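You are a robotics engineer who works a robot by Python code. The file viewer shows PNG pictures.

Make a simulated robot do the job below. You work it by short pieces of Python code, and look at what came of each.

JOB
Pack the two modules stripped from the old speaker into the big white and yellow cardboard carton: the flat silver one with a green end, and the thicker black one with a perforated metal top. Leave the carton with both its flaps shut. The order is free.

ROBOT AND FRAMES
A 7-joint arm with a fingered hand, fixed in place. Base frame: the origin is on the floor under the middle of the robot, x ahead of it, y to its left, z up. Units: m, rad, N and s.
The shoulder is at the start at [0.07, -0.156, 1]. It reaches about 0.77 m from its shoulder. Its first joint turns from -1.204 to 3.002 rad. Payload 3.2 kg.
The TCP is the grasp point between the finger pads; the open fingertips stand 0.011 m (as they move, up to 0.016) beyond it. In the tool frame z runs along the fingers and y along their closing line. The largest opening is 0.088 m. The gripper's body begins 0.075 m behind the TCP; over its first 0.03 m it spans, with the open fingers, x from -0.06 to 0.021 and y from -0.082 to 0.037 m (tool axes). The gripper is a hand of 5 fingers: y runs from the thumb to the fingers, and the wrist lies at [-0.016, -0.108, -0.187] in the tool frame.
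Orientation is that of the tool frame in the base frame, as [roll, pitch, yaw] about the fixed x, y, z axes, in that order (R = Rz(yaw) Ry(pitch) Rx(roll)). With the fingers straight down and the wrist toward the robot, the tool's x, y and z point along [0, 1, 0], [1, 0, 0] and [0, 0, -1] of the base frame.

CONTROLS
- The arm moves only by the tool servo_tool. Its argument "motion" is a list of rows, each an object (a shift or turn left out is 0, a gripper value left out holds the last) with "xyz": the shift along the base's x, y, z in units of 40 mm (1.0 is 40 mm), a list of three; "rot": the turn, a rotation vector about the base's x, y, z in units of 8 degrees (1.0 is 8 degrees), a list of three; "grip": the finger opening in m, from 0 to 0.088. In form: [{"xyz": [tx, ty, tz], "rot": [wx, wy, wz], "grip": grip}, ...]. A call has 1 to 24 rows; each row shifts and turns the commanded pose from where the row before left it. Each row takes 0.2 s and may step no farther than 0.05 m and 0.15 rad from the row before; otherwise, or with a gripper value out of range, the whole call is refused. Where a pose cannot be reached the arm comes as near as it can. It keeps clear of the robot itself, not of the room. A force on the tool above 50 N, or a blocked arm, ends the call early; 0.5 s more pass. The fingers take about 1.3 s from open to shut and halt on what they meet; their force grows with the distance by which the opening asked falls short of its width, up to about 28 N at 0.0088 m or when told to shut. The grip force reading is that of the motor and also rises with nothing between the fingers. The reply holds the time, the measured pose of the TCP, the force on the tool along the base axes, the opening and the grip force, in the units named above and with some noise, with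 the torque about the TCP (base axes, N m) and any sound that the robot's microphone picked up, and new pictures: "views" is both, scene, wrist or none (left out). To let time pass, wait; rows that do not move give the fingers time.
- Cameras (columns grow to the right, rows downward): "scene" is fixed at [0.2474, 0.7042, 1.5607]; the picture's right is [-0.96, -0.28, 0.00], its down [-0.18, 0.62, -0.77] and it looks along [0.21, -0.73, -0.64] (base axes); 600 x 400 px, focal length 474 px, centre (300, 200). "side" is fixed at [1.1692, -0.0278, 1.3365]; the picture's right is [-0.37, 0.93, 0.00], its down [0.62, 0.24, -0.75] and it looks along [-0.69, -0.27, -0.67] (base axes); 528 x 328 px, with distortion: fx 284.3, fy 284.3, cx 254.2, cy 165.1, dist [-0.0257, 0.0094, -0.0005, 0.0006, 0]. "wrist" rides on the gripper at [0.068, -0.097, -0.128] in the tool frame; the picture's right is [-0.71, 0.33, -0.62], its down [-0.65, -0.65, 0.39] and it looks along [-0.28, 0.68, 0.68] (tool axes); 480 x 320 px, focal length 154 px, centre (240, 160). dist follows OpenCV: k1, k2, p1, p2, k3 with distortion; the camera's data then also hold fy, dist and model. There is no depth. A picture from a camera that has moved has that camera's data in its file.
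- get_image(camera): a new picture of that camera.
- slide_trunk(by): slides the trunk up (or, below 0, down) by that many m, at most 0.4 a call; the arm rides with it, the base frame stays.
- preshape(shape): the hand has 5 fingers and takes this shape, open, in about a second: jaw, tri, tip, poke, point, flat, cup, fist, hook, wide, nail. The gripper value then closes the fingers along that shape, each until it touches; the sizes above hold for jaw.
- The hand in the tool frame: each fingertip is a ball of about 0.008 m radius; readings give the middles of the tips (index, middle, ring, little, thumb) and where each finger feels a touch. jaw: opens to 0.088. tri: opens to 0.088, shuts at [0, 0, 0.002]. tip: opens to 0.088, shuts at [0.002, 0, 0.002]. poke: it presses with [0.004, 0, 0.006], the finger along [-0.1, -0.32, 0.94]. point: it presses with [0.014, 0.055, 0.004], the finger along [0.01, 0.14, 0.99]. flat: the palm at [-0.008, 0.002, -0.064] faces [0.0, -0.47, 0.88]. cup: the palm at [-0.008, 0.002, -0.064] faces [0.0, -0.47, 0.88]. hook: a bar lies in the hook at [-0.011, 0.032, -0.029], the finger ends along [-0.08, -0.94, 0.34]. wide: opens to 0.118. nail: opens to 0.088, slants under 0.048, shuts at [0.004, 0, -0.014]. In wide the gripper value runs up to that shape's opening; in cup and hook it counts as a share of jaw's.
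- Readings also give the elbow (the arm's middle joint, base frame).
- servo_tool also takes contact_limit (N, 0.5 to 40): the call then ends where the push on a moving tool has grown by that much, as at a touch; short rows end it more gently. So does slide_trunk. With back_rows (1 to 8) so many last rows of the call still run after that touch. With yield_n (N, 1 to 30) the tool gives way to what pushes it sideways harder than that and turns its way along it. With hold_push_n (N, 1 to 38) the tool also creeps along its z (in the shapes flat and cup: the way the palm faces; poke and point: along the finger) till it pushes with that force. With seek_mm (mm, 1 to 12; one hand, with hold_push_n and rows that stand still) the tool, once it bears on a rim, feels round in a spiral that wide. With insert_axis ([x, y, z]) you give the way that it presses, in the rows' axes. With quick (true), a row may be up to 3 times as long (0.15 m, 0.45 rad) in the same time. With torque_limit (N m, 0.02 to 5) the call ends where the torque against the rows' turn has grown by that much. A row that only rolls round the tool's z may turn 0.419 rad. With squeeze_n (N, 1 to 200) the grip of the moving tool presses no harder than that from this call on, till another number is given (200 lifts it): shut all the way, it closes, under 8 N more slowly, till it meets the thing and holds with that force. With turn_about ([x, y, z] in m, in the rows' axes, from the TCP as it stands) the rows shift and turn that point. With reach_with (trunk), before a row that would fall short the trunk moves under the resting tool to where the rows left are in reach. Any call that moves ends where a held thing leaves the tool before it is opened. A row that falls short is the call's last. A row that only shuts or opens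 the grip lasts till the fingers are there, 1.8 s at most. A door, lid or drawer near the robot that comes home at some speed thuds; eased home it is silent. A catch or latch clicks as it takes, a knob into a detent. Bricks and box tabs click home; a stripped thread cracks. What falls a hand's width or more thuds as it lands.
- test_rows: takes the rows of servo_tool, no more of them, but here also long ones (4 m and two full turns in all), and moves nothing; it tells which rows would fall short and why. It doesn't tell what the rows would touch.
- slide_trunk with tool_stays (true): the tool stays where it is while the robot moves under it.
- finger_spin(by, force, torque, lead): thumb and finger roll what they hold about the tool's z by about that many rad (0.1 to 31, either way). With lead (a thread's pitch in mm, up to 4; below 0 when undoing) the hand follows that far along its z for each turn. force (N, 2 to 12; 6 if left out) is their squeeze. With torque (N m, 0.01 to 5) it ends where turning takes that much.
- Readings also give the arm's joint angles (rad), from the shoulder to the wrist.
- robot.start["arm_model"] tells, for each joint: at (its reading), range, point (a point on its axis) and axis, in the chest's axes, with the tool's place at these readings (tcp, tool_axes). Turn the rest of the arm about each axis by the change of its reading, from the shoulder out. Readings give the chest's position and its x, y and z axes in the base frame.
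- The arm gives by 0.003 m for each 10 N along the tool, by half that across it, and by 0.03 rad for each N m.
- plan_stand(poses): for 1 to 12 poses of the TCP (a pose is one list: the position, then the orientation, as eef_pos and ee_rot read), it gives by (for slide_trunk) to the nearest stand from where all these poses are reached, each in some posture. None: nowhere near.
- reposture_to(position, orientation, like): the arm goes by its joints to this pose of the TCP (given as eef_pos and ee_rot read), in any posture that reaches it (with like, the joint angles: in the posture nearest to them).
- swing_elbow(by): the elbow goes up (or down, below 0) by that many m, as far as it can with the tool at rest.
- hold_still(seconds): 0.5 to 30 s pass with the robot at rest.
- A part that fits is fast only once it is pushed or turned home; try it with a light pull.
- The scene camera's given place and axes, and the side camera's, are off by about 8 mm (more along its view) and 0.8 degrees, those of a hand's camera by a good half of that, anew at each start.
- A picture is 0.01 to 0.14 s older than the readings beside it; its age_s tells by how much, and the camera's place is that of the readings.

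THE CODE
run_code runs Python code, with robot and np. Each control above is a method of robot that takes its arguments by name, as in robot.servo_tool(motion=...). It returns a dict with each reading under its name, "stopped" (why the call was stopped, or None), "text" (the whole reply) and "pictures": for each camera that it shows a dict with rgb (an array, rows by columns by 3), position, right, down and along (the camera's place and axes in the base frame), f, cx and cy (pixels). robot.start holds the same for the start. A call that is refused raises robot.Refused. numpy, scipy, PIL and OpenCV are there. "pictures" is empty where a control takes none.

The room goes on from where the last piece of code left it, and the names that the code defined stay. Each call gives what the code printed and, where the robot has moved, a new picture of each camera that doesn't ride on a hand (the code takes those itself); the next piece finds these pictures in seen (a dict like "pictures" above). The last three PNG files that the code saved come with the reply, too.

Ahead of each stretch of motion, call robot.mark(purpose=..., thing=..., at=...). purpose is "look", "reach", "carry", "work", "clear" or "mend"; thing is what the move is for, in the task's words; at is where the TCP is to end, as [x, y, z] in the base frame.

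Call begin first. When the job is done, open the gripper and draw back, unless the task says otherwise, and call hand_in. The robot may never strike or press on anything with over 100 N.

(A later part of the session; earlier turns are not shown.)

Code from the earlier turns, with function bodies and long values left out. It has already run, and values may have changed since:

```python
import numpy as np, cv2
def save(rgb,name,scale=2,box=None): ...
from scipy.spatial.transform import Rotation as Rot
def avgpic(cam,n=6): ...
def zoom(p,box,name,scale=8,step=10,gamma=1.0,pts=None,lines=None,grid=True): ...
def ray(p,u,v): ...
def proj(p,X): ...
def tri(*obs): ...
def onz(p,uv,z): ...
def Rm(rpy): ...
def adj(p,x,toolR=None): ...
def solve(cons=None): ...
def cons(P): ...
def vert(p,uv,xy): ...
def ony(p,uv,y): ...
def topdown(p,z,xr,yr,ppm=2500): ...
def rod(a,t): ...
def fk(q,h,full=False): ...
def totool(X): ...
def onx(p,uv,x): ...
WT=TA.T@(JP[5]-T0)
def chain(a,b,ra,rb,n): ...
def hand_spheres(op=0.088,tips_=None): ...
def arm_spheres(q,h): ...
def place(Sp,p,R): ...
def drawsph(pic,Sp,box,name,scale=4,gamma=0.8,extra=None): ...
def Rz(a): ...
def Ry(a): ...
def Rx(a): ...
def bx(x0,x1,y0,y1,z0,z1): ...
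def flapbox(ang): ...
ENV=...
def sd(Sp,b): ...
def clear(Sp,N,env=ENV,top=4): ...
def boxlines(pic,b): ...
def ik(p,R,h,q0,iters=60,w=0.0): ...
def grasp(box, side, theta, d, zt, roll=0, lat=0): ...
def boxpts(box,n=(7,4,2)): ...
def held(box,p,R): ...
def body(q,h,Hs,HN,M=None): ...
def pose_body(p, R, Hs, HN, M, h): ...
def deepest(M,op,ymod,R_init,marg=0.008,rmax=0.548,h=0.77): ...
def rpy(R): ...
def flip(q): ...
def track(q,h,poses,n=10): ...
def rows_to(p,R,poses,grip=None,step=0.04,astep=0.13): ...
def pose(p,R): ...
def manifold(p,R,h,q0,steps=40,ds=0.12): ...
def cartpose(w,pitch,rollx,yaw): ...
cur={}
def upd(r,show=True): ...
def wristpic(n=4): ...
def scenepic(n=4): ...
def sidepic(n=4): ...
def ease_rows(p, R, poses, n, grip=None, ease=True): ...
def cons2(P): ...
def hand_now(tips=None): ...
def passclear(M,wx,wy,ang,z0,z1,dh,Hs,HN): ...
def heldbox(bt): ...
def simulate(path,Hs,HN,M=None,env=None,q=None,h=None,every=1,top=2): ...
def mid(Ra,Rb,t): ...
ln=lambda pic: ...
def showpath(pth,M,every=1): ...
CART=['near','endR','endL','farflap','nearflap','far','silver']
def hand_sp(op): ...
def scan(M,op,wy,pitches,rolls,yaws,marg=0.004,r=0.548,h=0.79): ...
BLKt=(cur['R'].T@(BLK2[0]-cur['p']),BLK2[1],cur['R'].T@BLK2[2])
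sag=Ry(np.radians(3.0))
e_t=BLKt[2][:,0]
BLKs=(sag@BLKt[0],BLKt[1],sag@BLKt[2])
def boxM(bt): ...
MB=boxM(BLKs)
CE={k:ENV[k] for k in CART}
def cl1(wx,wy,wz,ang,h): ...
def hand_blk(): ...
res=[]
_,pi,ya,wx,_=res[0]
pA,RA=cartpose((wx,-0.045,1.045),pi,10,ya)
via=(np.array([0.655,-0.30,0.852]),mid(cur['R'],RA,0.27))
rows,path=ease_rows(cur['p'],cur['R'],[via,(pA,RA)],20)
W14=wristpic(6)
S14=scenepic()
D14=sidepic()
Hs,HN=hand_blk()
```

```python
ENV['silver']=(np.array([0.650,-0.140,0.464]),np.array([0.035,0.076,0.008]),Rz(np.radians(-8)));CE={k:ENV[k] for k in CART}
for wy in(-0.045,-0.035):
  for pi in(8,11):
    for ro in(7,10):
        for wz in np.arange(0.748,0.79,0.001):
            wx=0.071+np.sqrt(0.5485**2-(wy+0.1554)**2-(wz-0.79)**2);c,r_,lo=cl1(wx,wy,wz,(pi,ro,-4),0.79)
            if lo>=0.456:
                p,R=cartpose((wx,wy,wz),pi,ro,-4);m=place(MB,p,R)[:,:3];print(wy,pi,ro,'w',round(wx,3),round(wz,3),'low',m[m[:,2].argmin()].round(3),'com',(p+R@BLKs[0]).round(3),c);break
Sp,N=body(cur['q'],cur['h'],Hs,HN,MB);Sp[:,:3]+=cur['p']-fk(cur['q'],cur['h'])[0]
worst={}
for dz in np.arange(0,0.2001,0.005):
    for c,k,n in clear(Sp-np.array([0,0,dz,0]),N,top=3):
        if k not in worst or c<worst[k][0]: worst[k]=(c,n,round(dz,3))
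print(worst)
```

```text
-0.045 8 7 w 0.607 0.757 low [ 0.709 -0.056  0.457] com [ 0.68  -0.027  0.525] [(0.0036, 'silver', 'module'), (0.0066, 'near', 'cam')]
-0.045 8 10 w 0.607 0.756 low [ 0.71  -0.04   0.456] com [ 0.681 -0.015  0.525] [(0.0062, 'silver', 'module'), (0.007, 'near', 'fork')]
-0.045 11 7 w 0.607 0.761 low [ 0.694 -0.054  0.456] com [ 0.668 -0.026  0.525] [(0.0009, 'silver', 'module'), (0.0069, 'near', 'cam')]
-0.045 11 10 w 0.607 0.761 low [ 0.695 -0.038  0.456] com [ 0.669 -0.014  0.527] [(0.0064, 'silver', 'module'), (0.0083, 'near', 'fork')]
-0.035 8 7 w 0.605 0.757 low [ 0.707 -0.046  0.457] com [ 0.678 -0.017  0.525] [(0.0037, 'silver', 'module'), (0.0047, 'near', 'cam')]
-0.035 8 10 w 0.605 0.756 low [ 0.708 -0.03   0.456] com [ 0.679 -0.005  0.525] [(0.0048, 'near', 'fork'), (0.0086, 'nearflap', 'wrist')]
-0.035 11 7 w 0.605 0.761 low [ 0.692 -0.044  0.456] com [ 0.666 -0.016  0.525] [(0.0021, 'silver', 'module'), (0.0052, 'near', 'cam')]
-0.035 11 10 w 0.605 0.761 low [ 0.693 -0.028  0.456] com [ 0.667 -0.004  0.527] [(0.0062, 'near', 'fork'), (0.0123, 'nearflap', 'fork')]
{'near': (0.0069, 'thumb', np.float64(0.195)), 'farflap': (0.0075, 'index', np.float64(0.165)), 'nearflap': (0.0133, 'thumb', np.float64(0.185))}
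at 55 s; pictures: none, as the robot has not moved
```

```python
r=upd(robot.slide_trunk(by=-0.13,contact_limit=4))
w=cur['p']+cur['R']@WT;print('wrist',w)
wps=[cartpose((0.5405,-0.045,0.875),0,10,-3),cartpose((0.544,-0.044,0.843),1,10,-3),cartpose((0.573,-0.042,0.812),5,10,-4),cartpose((0.600,-0.04,0.785),8.5,10,-4),cartpose((0.606,-0.04,0.7575),10,10,-4)]
rows,path=ease_rows(cur['p'],cur['R'],wps,18,ease=False)
Hs,HN=hand_blk();qF,wst=simulate(path,Hs,HN,MB,top=3)
print(robot.test_rows(motion=rows)['text'])
W15=wristpic(4);zoom(W15,(0,0,480,320),'a.png',3,step=20,lines=boxlines(W15,heldbox(BLKs))+boxlines(W15,ENV['farflap']),gamma=0.7)
```

```text
clock: 64.1
eef_pos: [0.6484, -0.0029, 0.7361]
ee_rot: [3.14, -0.172, 1.517]
wrist_force: [0.5, -0.3, -2.9]
ft_torque: [0.05, -0.02, 0.01]
gripper_width: 0.0746
gripper_force: 27.7
shape: wide
fingertips: [[0.01, 0.0478, 0.0002], [-0.0107, 0.0414, 0.0041], [-0.0283, 0.0399, 0.0012], [-0.0445, 0.0378, -0.0156], [-0.0003, -0.0493, 0.0014]]
touch: [[0.0118, 0.0337, -0.0239], [-0.0095, 0.0366, 0.0035], [-0.0281, 0.0354, 0.0018], -, [0.0022, -0.043, -0.026]]
joint angles: [2.445, -0.082, 0.274, 1.126, -0.239, -0.665, 0.471]
elbow: [0.2476, -0.1269, 0.9659]
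trunk travel left (down, up): [-0.415, 0.425]
chest position: [0.0019, -0.0009, 0.7916]
chest axes: [[1.0, 0.0, -0.0016], [0.0, 1.0, 0.0006], [0.0016, -0.0006, 1.0]]
wrist [ 0.538  -0.0449  0.9172]
0 [ 0.649 -0.003  0.726] [ 2.44 -0.08  0.27  1.15 -0.24 -0.64  0.48] err 0.0000 elb [ 0.25 -0.13  0.96] [(0.012, 'farflap', 'indextip'), (0.013, 'near', 'thumbtip'), (0.0192, 'nearflap', 'thumbtip')]
1 [ 0.65  -0.003  0.716] [ 2.42 -0.09  0.26  1.16 -0.24 -0.61  0.48] err 0.0000 elb [ 0.25 -0.13  0.96] [(0.0052, 'farflap', 'indextip'), (0.0097, 'near', 'thumbtip'), (0.0164, 'nearflap', 'thumbtip')]
2 [ 0.65  -0.003  0.706] [ 2.41 -0.09  0.26  1.17 -0.24 -0.59  0.48] err 0.0000 elb [ 0.26 -0.13  0.96] [(0.0035, 'farflap', 'indextip'), (0.0077, 'near', 'thumb'), (0.0147, 'nearflap', 'thumb')]
3 [ 0.651 -0.002  0.696] [ 2.4  -0.09  0.26  1.18 -0.25 -0.56  0.49] err 0.0000 elb [ 0.26 -0.13  0.95] [(0.0039, 'farflap', 'index'), (0.0072, 'near', 'thumb'), (0.0136, 'nearflap', 'thumb')]
4 [ 0.651 -0.002  0.685] [ 2.38 -0.09  0.25  1.19 -0.25 -0.54  0.49] err 0.0000 elb [ 0.26 -0.12  0.95] [(0.0054, 'farflap', 'index'), (0.0073, 'near', 'thumb'), (0.0138, 'nearflap', 'thumb')]
5 [ 0.651 -0.002  0.675] [ 2.36 -0.1   0.25  1.19 -0.25 -0.53  0.49] err 0.0000 elb [ 0.26 -0.12  0.95] [(0.0064, 'farflap', 'index'), (0.0074, 'near', 'thumb'), (0.0141, 'nearflap', 'thumb')]
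6 [ 0.651 -0.001  0.665] [ 2.34 -0.1   0.24  1.19 -0.25 -0.51  0.5 ] err 0.0000 elb [ 0.27 -0.12  0.94] [(0.0076, 'near', 'thumb'), (0.0088, 'farflap', 'index'), (0.0144, 'nearflap', 'thumb')]
7 [ 0.651 -0.001  0.655] [ 2.32 -0.1   0.24  1.18 -0.25 -0.51  0.49] err 0.0000 elb [ 0.27 -0.12  0.94] [(0.0082, 'near', 'thumb'), (0.0114, 'farflap', 'index'), (0.0179, 'nearflap', 'thumb')]
8 [ 0.654 -0.     0.646] [ 2.28 -0.11  0.24  1.13 -0.25 -0.53  0.49] err 0.0000 elb [ 0.28 -0.12  0.93] [(0.0114, 'farflap', 'index'), (0.0116, 'near', 'thumb'), (0.0239, 'nearflap', 'cuff')]
9 [0.659 0.    0.637] [ 2.22 -0.11  0.24  1.07 -0.25 -0.55  0.48] err 0.0000 elb [ 0.28 -0.12  0.92] [(0.0097, 'farflap', 'index'), (0.0168, 'near', 'thumb'), (0.0206, 'nearflap', 'cuff')]
10 [0.665 0.001 0.628] [ 2.17 -0.11  0.25  1.   -0.25 -0.59  0.47] err 0.0000 elb [ 0.29 -0.12  0.91] [(0.0067, 'farflap', 'index'), (0.0146, 'near', 'cuff'), (0.0196, 'nearflap', 'cuff')]
11 [0.669 0.002 0.618] [ 2.11 -0.11  0.25  0.93 -0.24 -0.62  0.46] err 0.0000 elb [ 0.3  -0.12  0.9 ] [(0.0066, 'farflap', 'palm'), (0.0143, 'near', 'cuff'), (0.0205, 'nearflap', 'cuff')]
12 [0.675 0.003 0.609] [ 2.04 -0.12  0.25  0.83 -0.24 -0.66  0.44] err 0.0000 elb [ 0.3  -0.12  0.88] [(0.0083, 'farflap', 'palm'), (0.0162, 'near', 'cuff'), (0.022, 'nearflap', 'cuff')]
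13 [0.68  0.004 0.6  ] [ 1.97 -0.13  0.26  0.73 -0.24 -0.71  0.42] err 0.0000 elb [ 0.31 -0.12  0.86] [(0.012, 'farflap', 'palm'), (0.0181, 'near', 'cuff'), (0.0239, 'nearflap', 'cuff')]
14 [0.682 0.005 0.591] [ 1.9  -0.13  0.26  0.63 -0.24 -0.75  0.4 ] err 0.0000 elb [ 0.31 -0.11  0.85] [(0.0176, 'farflap', 'palm'), (0.0177, 'near', 'cuff'), (0.0241, 'nearflap', 'cuff')]
15 [0.683 0.006 0.581] [ 1.86 -0.14  0.26  0.59 -0.24 -0.77  0.4 ] err 0.0000 elb [ 0.31 -0.11  0.84] [(0.0149, 'near', 'fork'), (0.0193, 'floor', 'module'), (0.0193, 'nearflap', 'fork')]
16 [0.683 0.006 0.571] [ 1.82 -0.14  0.26  0.54 -0.24 -0.78  0.39] err 0.0000 elb [ 0.31 -0.11  0.83] [(0.009, 'floor', 'module'), (0.0092, 'near', 'fork'), (0.0147, 'nearflap', 'fork')]
17 [0.683 0.006 0.561] [ 1.77 -0.15  0.26  0.48 -0.24 -0.8   0.38] err 0.0000 elb [ 0.32 -0.11  0.81] [(-0.0016, 'floor', 'module'), (0.0049, 'near', 'fork'), (0.0098, 'silver', 'module')]
every row is in reach
fingertips at the last pose, as now bent (base frame): [[0.731, 0.013, 0.553], [0.723, -0.005, 0.547], [0.721, -0.023, 0.547], [0.72, -0.042, 0.56], [0.636, 0.007, 0.566]]
at 64 s; pictures: scene, side, a.png
```

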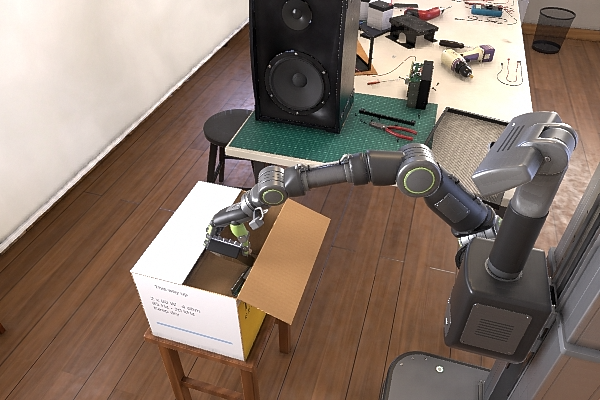

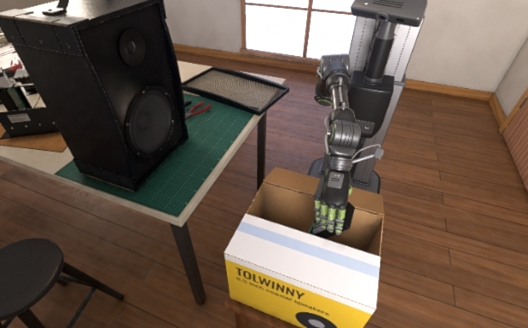

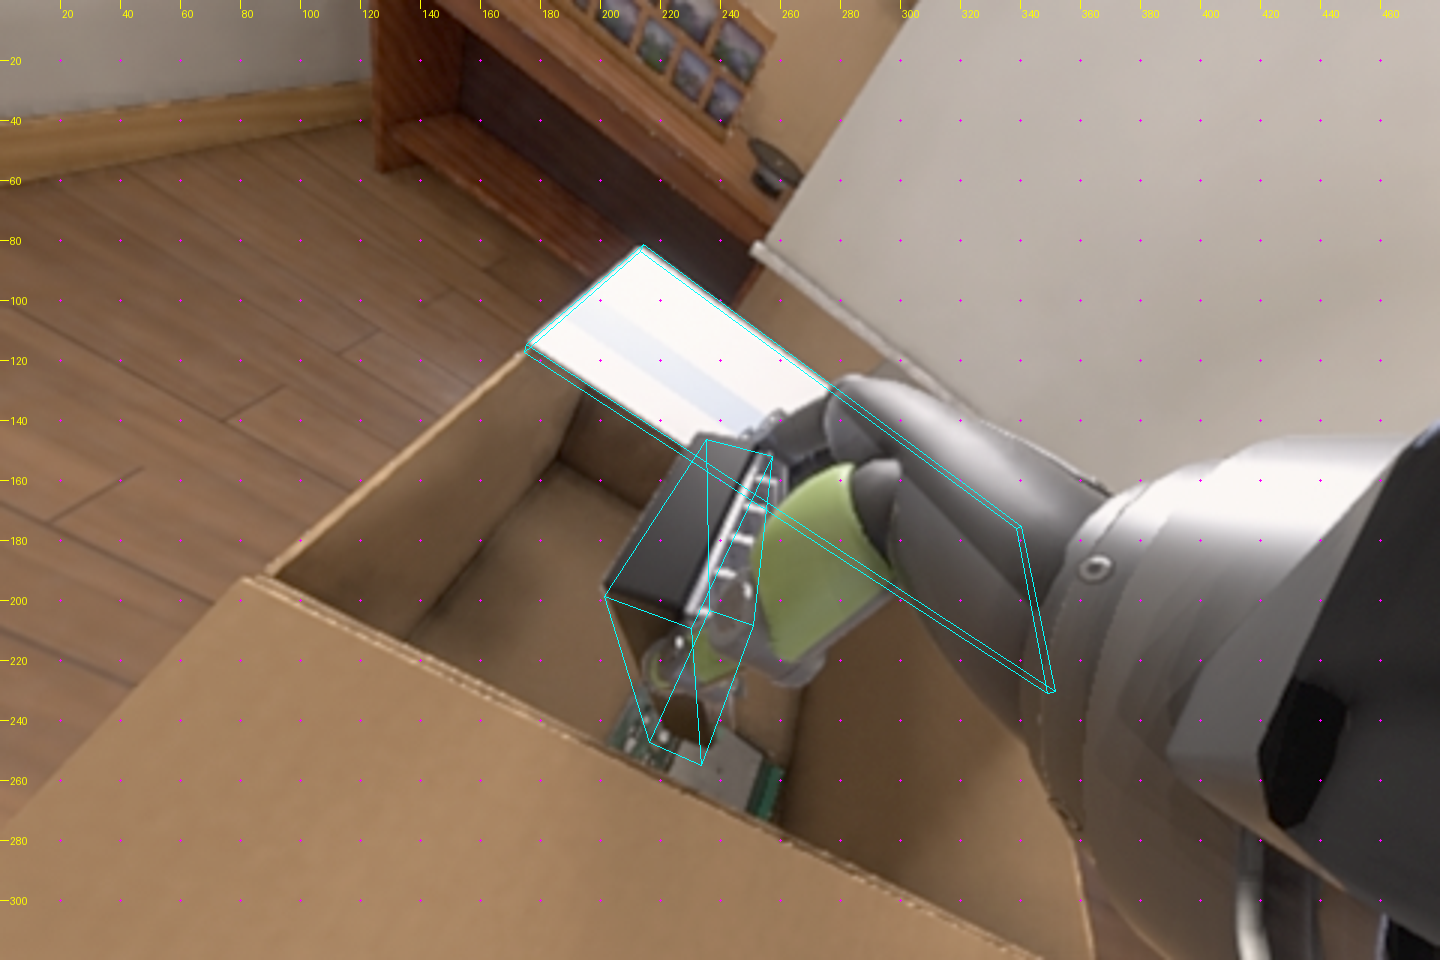

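```python
wps=[cartpose((0.5392,-0.045,0.875),0,10,-3),cartpose((0.543,-0.044,0.843),1,10,-3),cartpose((0.571,-0.042,0.812),5,10,-4),cartpose((0.599,-0.04,0.785),8.5,10,-4),cartpose((0.606,-0.04,0.7575),10,10,-4)]
rows,path=ease_rows(cur['p'],cur['R'],wps,18,ease=False)
r=upd(robot.servo_tool(motion=rows,contact_limit=2.5))
print('wrist',cur['p']+cur['R']@WT);m=place(MB,cur['p'],cur['R']);print(m[np.argsort(m[:,2])[:2],:3])
W16=wristpic(4);zoom(W16,(0,0,480,320),'a.png',3,step=20,lines=boxlines(W16,heldbox(BLKs)),gamma=0.6)
S16=scenepic();zoom(S16,(140,160,360,340),'b.png',6,gamma=0.7)
D16=sidepic();zoom(D16,(230,130,400,280),'c.png',7,gamma=0.8)
```

```text
clock: 72.2
eef_pos: [0.6822, 0.0053, 0.5629]
ee_rot: [-2.964, -0.172, 1.503]
wrist_force: [-0.7, 0.6, -1.3]
ft_torque: [0.04, -0.05, 0.06]
gripper_width: 0.0751
gripper_force: 28.5
shape: wide
fingertips: [[0.0076, 0.0471, 0.0001], [-0.0107, 0.0414, 0.0041], [-0.0267, 0.04, 0.0012], [-0.0445, 0.0378, -0.0156], [-0.0003, -0.0493, 0.0014]]
touch: [[0.0101, 0.0344, -0.0232], [-0.0097, 0.0359, 0.0047], [-0.0269, 0.0339, 0.0023], -, [0.0023, -0.0431, -0.0266]]
joint angles: [1.782, -0.152, 0.248, 0.494, -0.223, -0.798, 0.374]
elbow: [0.3131, -0.1099, 0.8165]
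joints allow a turn about the tool's z of: [0.175, -0.349]
trunk travel left (down, up): [-0.418, 0.422]
chest position: [0.0019, -0.0008, 0.7916]
chest axes: [[1.0, 0.0, -0.0016], [0.0, 1.0, 0.0005], [0.0016, -0.0005, 1.0]]
stopped in row 18: the force on the tool changed by as much as was asked; the commanded pose now lies on the row's line, as far along as the tool got
wrist [ 0.6059 -0.0403  0.76  ]
[[ 0.6979 -0.0343  0.4566]
 [ 0.6721 -0.0327  0.4607]]
at 72 s; pictures: scene, side, a.png, b.png, c.png
```

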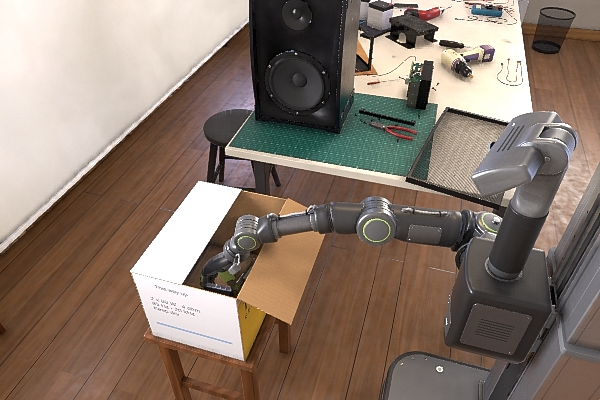

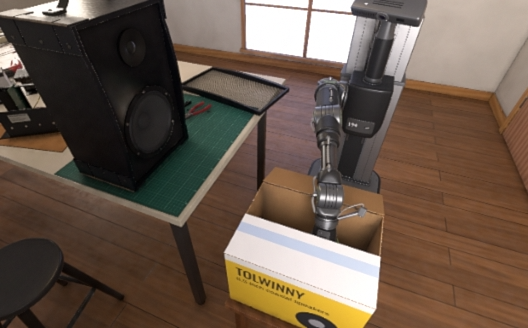

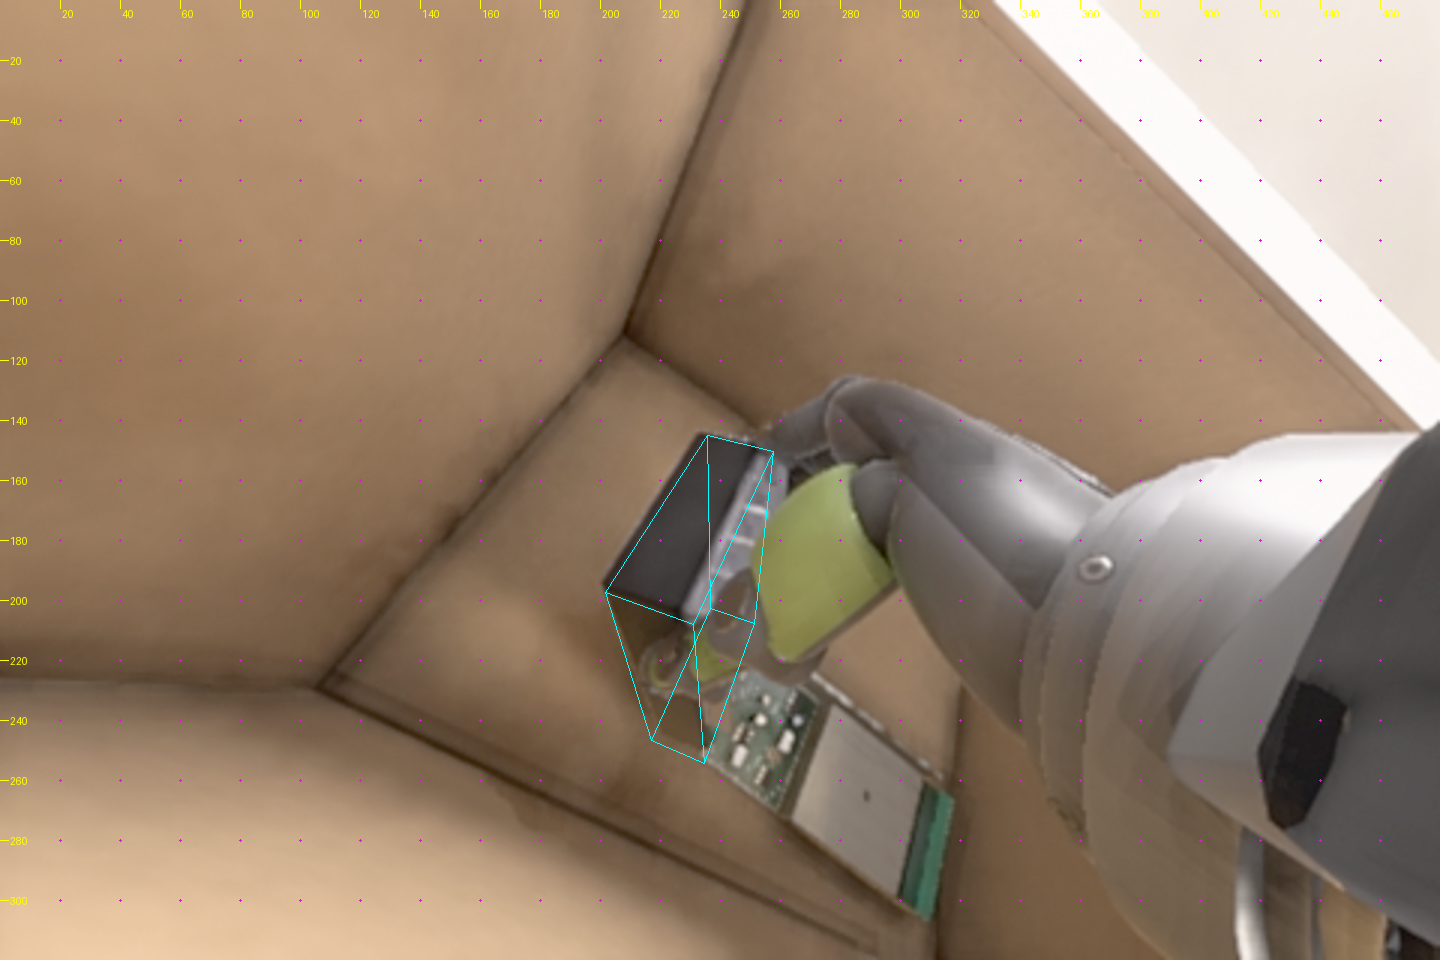

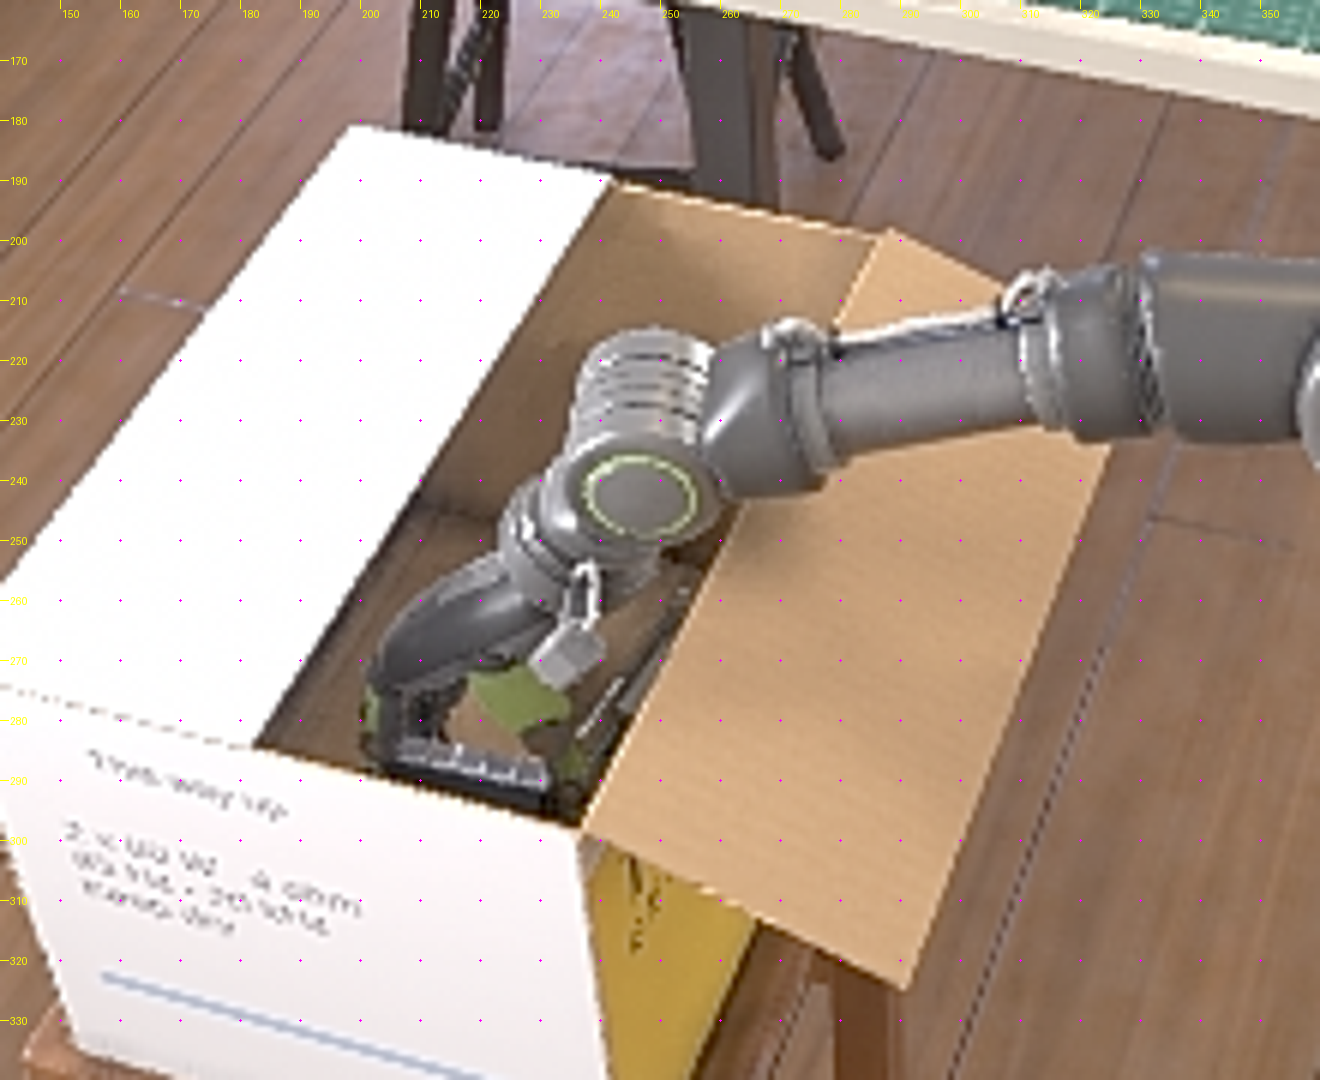

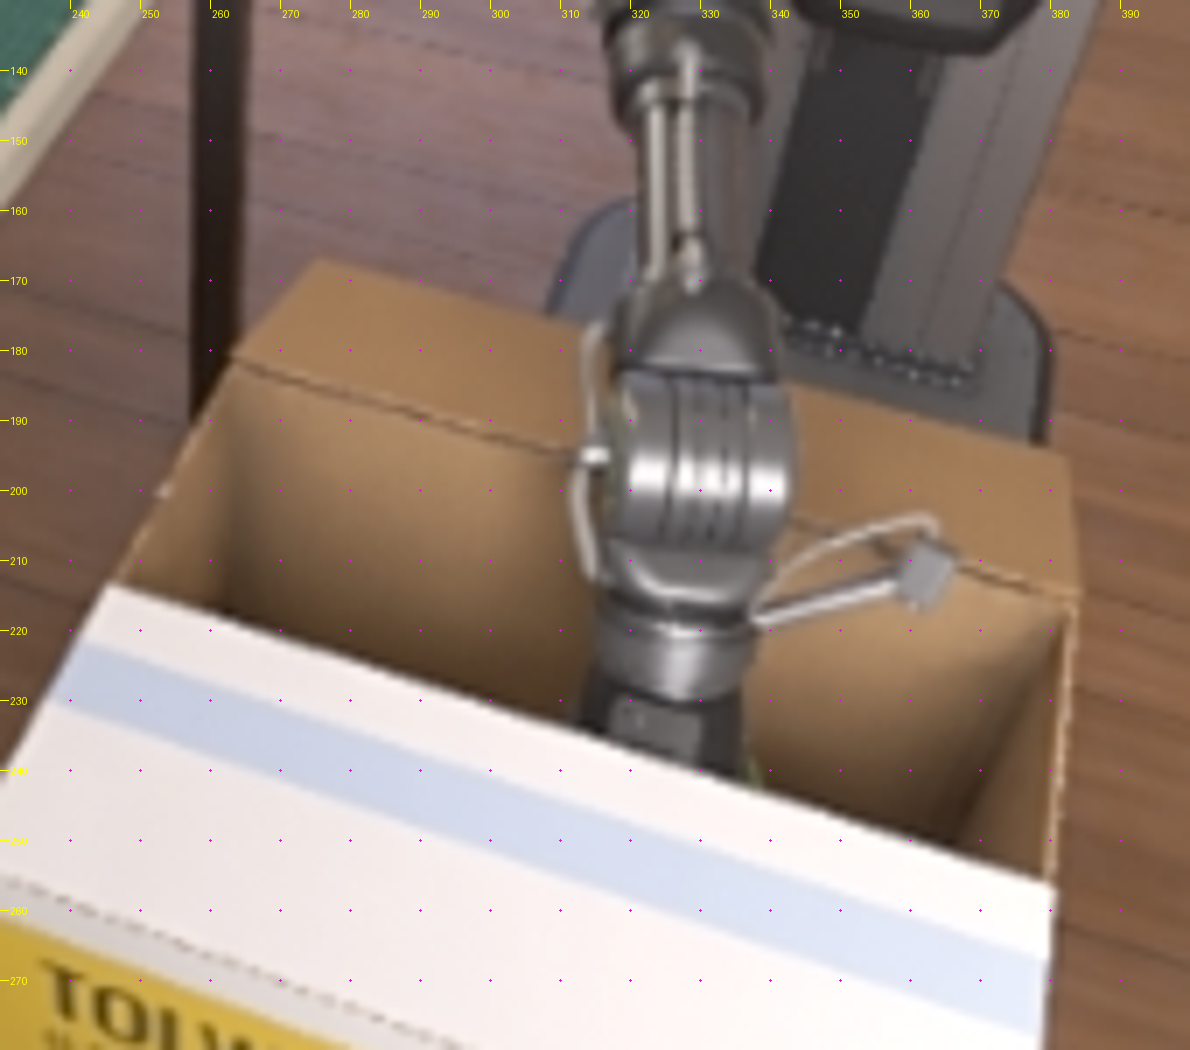

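```python
robot.mark(purpose='clear',thing='thicker black module with a perforated metal top',at=cur['p'].tolist())
r=upd(robot.servo_tool(motion=[{'grip':0.097},{'grip':0.097}]))
W17=wristpic(4);zoom(W17,(0,0,480,320),'a.png',3,step=20,gamma=0.6)
```

```text
clock: 74.1
eef_pos: [0.6817, 0.0056, 0.5629]
ee_rot: [-2.964, -0.172, 1.503]
wrist_force: [-0.6, -0.7, 0.5]
mean force: [0.0, 0.16, -0.37]
ft_torque: [0.0, 0.02, -0.01]
gripper_width: 0.0945
gripper_force: 0.1
shape: wide
fingertips: [[0.0079, 0.0534, -0.0027], [-0.0094, 0.0555, 0.0015], [-0.027, 0.0553, -0.0029], [-0.0458, 0.051, -0.0229], [0.0003, -0.0566, -0.0004]]
joint angles: [1.782, -0.154, 0.248, 0.496, -0.223, -0.798, 0.375]
elbow: [0.3131, -0.1099, 0.8165]
joints allow a turn about the tool's z of: [0.175, -0.349]
trunk travel left (down, up): [-0.418, 0.422]
chest position: [0.0018, -0.0008, 0.7916]
chest axes: [[1.0, 0.0, -0.0013], [0.0, 1.0, 0.0005], [0.0013, -0.0005, 1.0]]
at 74 s; pictures: scene, side, a.png
```

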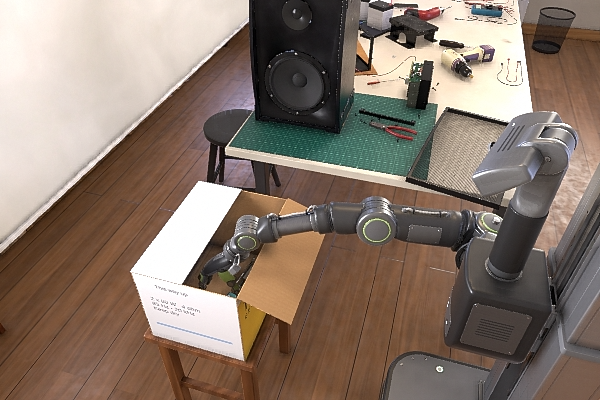

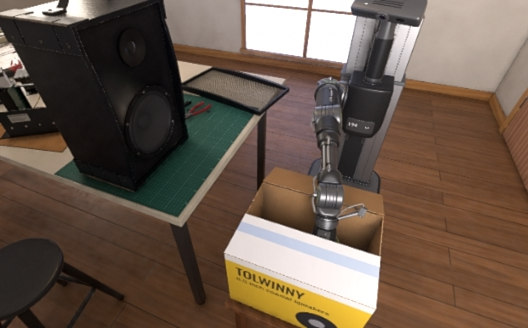

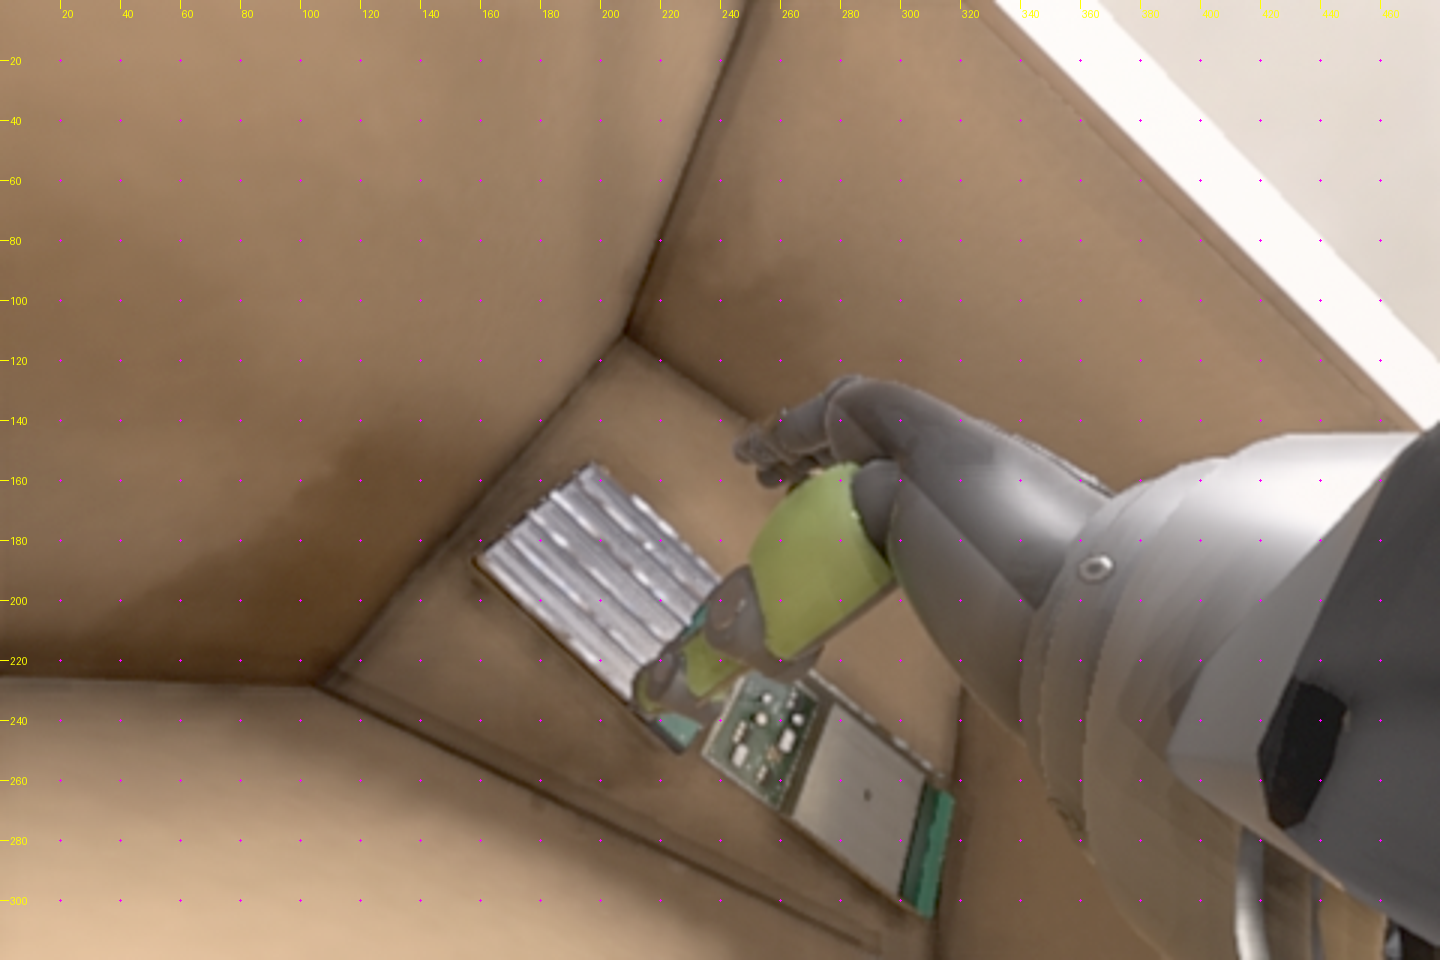

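```python
print('black rests',[onz(W17,uv,0.485).round(3) for uv in[(197,154),(157,187),(227,250)]])
wps=[cartpose((0.599,-0.04,0.785),8.5,10,-4),cartpose((0.571,-0.042,0.812),5,10,-4),cartpose((0.545,-0.044,0.845),1,10,-3)]
rows,path=ease_rows(cur['p'],cur['R'],wps,9,grip=0.05)
Hs,HN=hand_sp(0.08);q,w=simulate(path,Hs,HN,top=2)
robot.mark(purpose='clear',thing='carton',at=(path[-1][0]+np.array([0,0,0.24])).tolist())
r=upd(robot.servo_tool(motion=rows))
Hs,HN=hand_blk();Sp=place(Hs,cur['p'],cur['R']);cl=min(clear(Sp+np.array([0,0,dz,0]),HN,top=1)[0] for dz in np.arange(0,0.241,0.005));print(cl)
if not r['stopped'] and cl[0]>0.006:
    upd(robot.slide_trunk(by=0.24))
W18=wristpic(4);zoom(W18,(0,0,480,320),'a.png',3,step=20,gamma=0.7)
```

```text
black rests [array([0.724, 0.072, 0.485]), array([0.649, 0.089, 0.485]), array([ 0.621, -0.039,  0.485])]
0 [0.682 0.006 0.569] [ 1.82 -0.15  0.25  0.54 -0.22 -0.78  0.38] err 0.0000 elb [ 0.31 -0.11  0.83] [(0.0082, 'near', 'fork'), (0.0138, 'nearflap', 'fork')]
1 [0.681 0.005 0.581] [ 1.87 -0.14  0.25  0.6  -0.22 -0.76  0.39] err 0.0000 elb [ 0.31 -0.11  0.84] [(0.0142, 'near', 'fork'), (0.0187, 'nearflap', 'fork')]
2 [0.681 0.005 0.594] [ 1.93 -0.14  0.25  0.68 -0.22 -0.73  0.41] err 0.0000 elb [ 0.31 -0.11  0.85] [(0.0159, 'farflap', 'palm'), (0.0173, 'near', 'cuff')]
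3 [0.675 0.003 0.607] [ 2.03 -0.13  0.24  0.82 -0.22 -0.67  0.43] err 0.0000 elb [ 0.3  -0.12  0.88] [(0.0106, 'farflap', 'palm'), (0.0153, 'near', 'cuff')]
4 [0.667 0.002 0.619] [ 2.13 -0.12  0.24  0.95 -0.23 -0.61  0.45] err 0.0000 elb [ 0.29 -0.12  0.9 ] [(0.0085, 'farflap', 'palm'), (0.0125, 'near', 'cuff')]
5 [0.661 0.001 0.632] [ 2.2  -0.12  0.24  1.04 -0.23 -0.57  0.47] err 0.0000 elb [ 0.29 -0.12  0.91] [(0.0079, 'farflap', 'index'), (0.0151, 'near', 'cuff')]
6 [ 0.657 -0.     0.645] [ 2.26 -0.11  0.24  1.11 -0.23 -0.54  0.47] err 0.0000 elb [ 0.28 -0.12  0.93] [(0.0092, 'farflap', 'index'), (0.0176, 'near', 'thumb')]
7 [ 0.653 -0.001  0.656] [ 2.31 -0.11  0.24  1.16 -0.23 -0.52  0.48] err 0.0000 elb [ 0.27 -0.12  0.94] [(0.0092, 'farflap', 'index'), (0.0141, 'near', 'thumb')]
8 [ 0.652 -0.001  0.662] [ 2.33 -0.11  0.24  1.18 -0.23 -0.51  0.48] err 0.0000 elb [ 0.27 -0.12  0.94] [(0.0098, 'farflap', 'index'), (0.0123, 'near', 'thumb')]
clock: 76.4
eef_pos: [0.6542, -0.0011, 0.6604]
ee_rot: [-3.12, -0.175, 1.517]
wrist_force: [-0.4, 0.1, 0.2]
ft_torque: [0.01, 0.01, -0.01]
gripper_width: 0.0507
gripper_force: 0.0
shape: wide
fingertips: [[0.0086, 0.033, 0.0029], [-0.0105, 0.0318, 0.0035], [-0.0266, 0.0327, 0.0011], [-0.046, 0.0332, -0.0133], [0.0006, -0.0343, 0.0043]]
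joint angles: [2.32, -0.113, 0.234, 1.155, -0.222, -0.524, 0.476]
elbow: [0.2661, -0.1213, 0.9383]
joints allow a turn about the tool's z of: [0.349, -1.047]
trunk travel left (down, up): [-0.418, 0.422]
chest position: [0.0016, -0.0008, 0.7916]
chest axes: [[1.0, 0.0, -0.0011], [0.0, 1.0, 0.0006], [0.0011, -0.0006, 1.0]]
(0.0041, 'farflap', 'index')
at 76 s; pictures: scene, side, a.png
```

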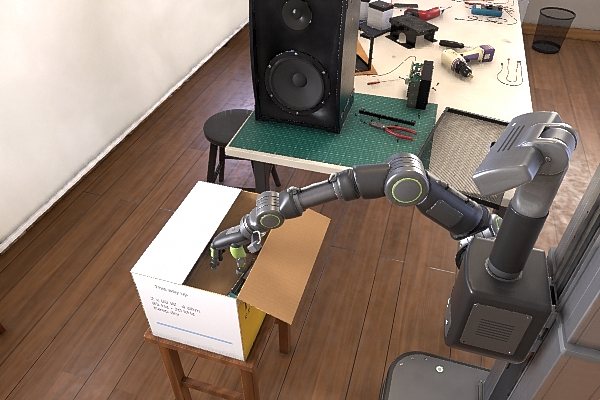

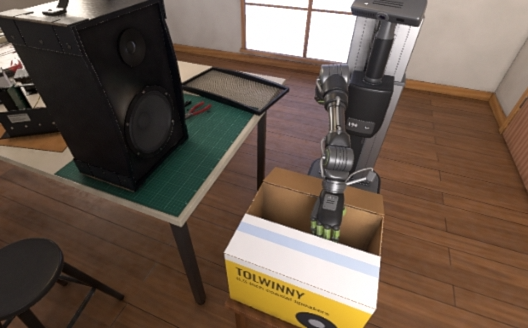

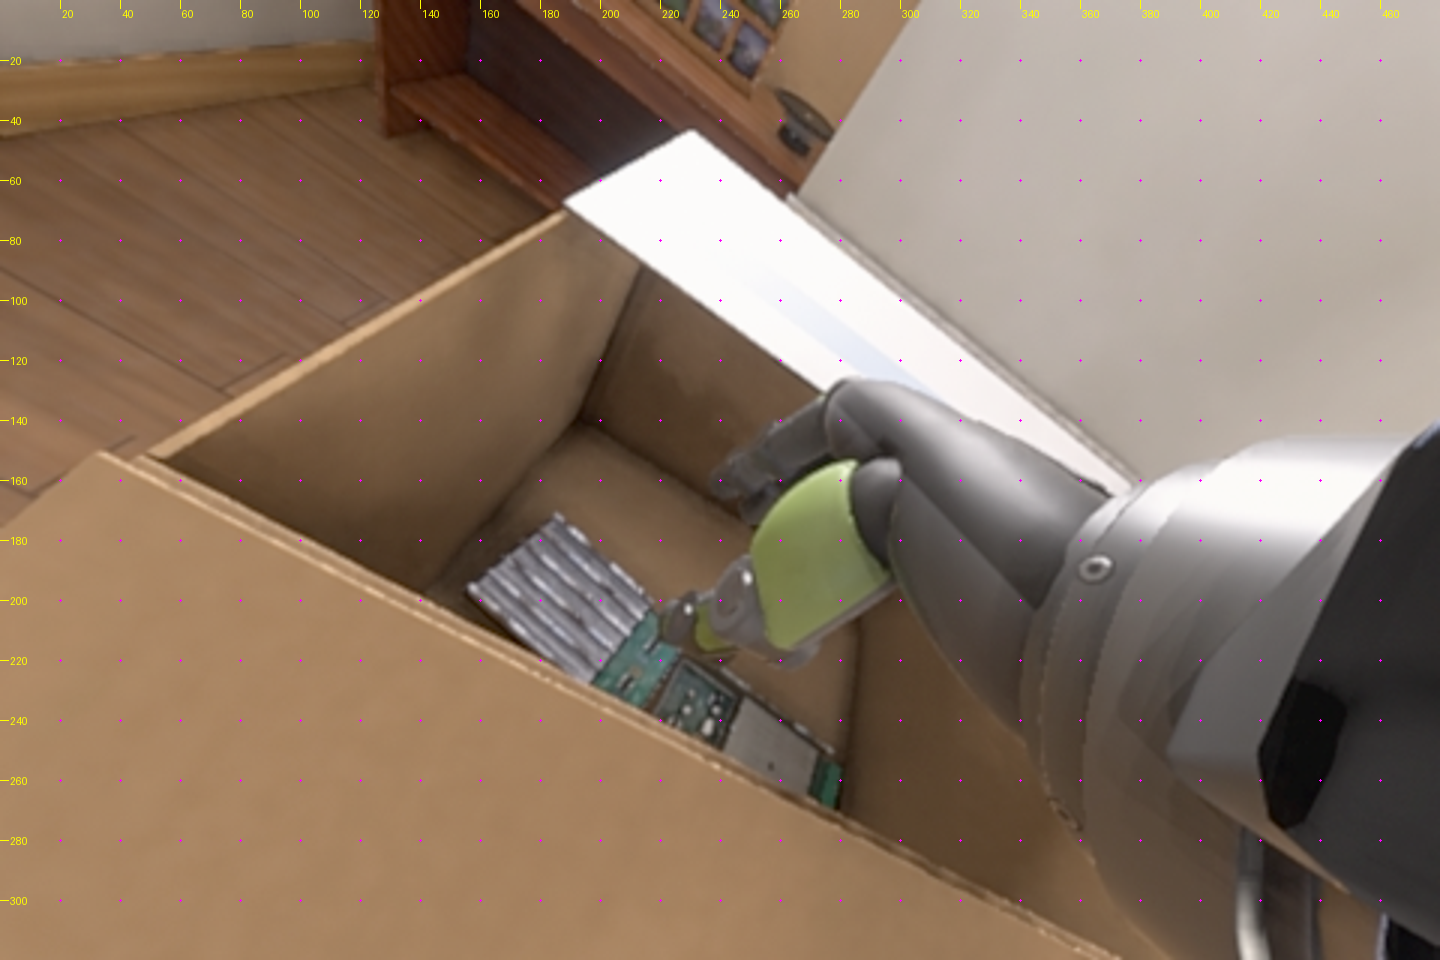

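```python
p1=cur['p']+np.array([-0.007,0,0.015]);p2=cur['p']+np.array([-0.008,-0.002,0.075])
rows,path=ease_rows(cur['p'],cur['R'],[(p1,cur['R']),(p2,cur['R'])],6)
q,w=simulate(path,Hs,HN,top=2)
r=upd(robot.servo_tool(motion=rows),False)
if not r['stopped']: upd(robot.slide_trunk(by=0.22))
W18=wristpic(4);zoom(W18,(0,0,480,320),'a.png',3,step=20,gamma=0.7)
```

```text
0 [ 0.65  -0.001  0.667] [ 2.35 -0.11  0.24  1.18 -0.22 -0.52  0.48] err 0.0000 elb [ 0.27 -0.12  0.95] [(0.0105, 'farflap', 'index'), (0.0161, 'near', 'thumb')]
1 [ 0.647 -0.001  0.68 ] [ 2.38 -0.1   0.24  1.19 -0.22 -0.55  0.47] err 0.0000 elb [ 0.26 -0.12  0.95] [(0.0112, 'farflap', 'index'), (0.014, 'near', 'thumb')]
2 [ 0.647 -0.001  0.696] [ 2.4  -0.1   0.25  1.18 -0.22 -0.59  0.47] err 0.0000 elb [ 0.26 -0.12  0.96] [(0.015, 'farflap', 'index'), (0.0165, 'near', 'thumb')]
3 [ 0.646 -0.002  0.713] [ 2.42 -0.09  0.26  1.15 -0.21 -0.63  0.46] err 0.0000 elb [ 0.25 -0.13  0.96] [(0.0194, 'near', 'thumb'), (0.0203, 'farflap', 'index')]
4 [ 0.646 -0.003  0.727] [ 2.43 -0.08  0.26  1.13 -0.21 -0.67  0.45] err 0.0000 elb [ 0.25 -0.13  0.96] [(0.0233, 'near', 'thumbtip'), (0.0252, 'farflap', 'indextip')]
5 [ 0.646 -0.003  0.735] [ 2.44 -0.08  0.27  1.11 -0.21 -0.69  0.45] err 0.0000 elb [ 0.25 -0.13  0.96] [(0.0272, 'near', 'thumbtip'), (0.0287, 'farflap', 'ringtip')]
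clock: 81.8
eef_pos: [0.6468, -0.0033, 0.9544]
ee_rot: [-3.123, -0.178, 1.516]
wrist_force: [0.1, -0.2, -0.2]
ft_torque: [0.03, 0.01, -0.01]
gripper_width: 0.0507
gripper_force: 0.0
shape: wide
fingertips: [[0.0086, 0.033, 0.0029], [-0.0105, 0.0318, 0.0035], [-0.0266, 0.0327, 0.0011], [-0.046, 0.0332, -0.0133], [0.0006, -0.0343, 0.0043]]
joint angles: [2.449, -0.082, 0.271, 1.122, -0.211, -0.686, 0.454]
elbow: [0.2466, -0.1277, 1.1809]
trunk travel left (down, up): [-0.638, 0.202]
chest position: [0.0017, -0.0009, 1.0098]
chest axes: [[1.0, 0.0, -0.0012], [0.0, 1.0, 0.0006], [0.0012, -0.0006, 1.0]]
at 82 s; pictures: scene, side, a.png
```

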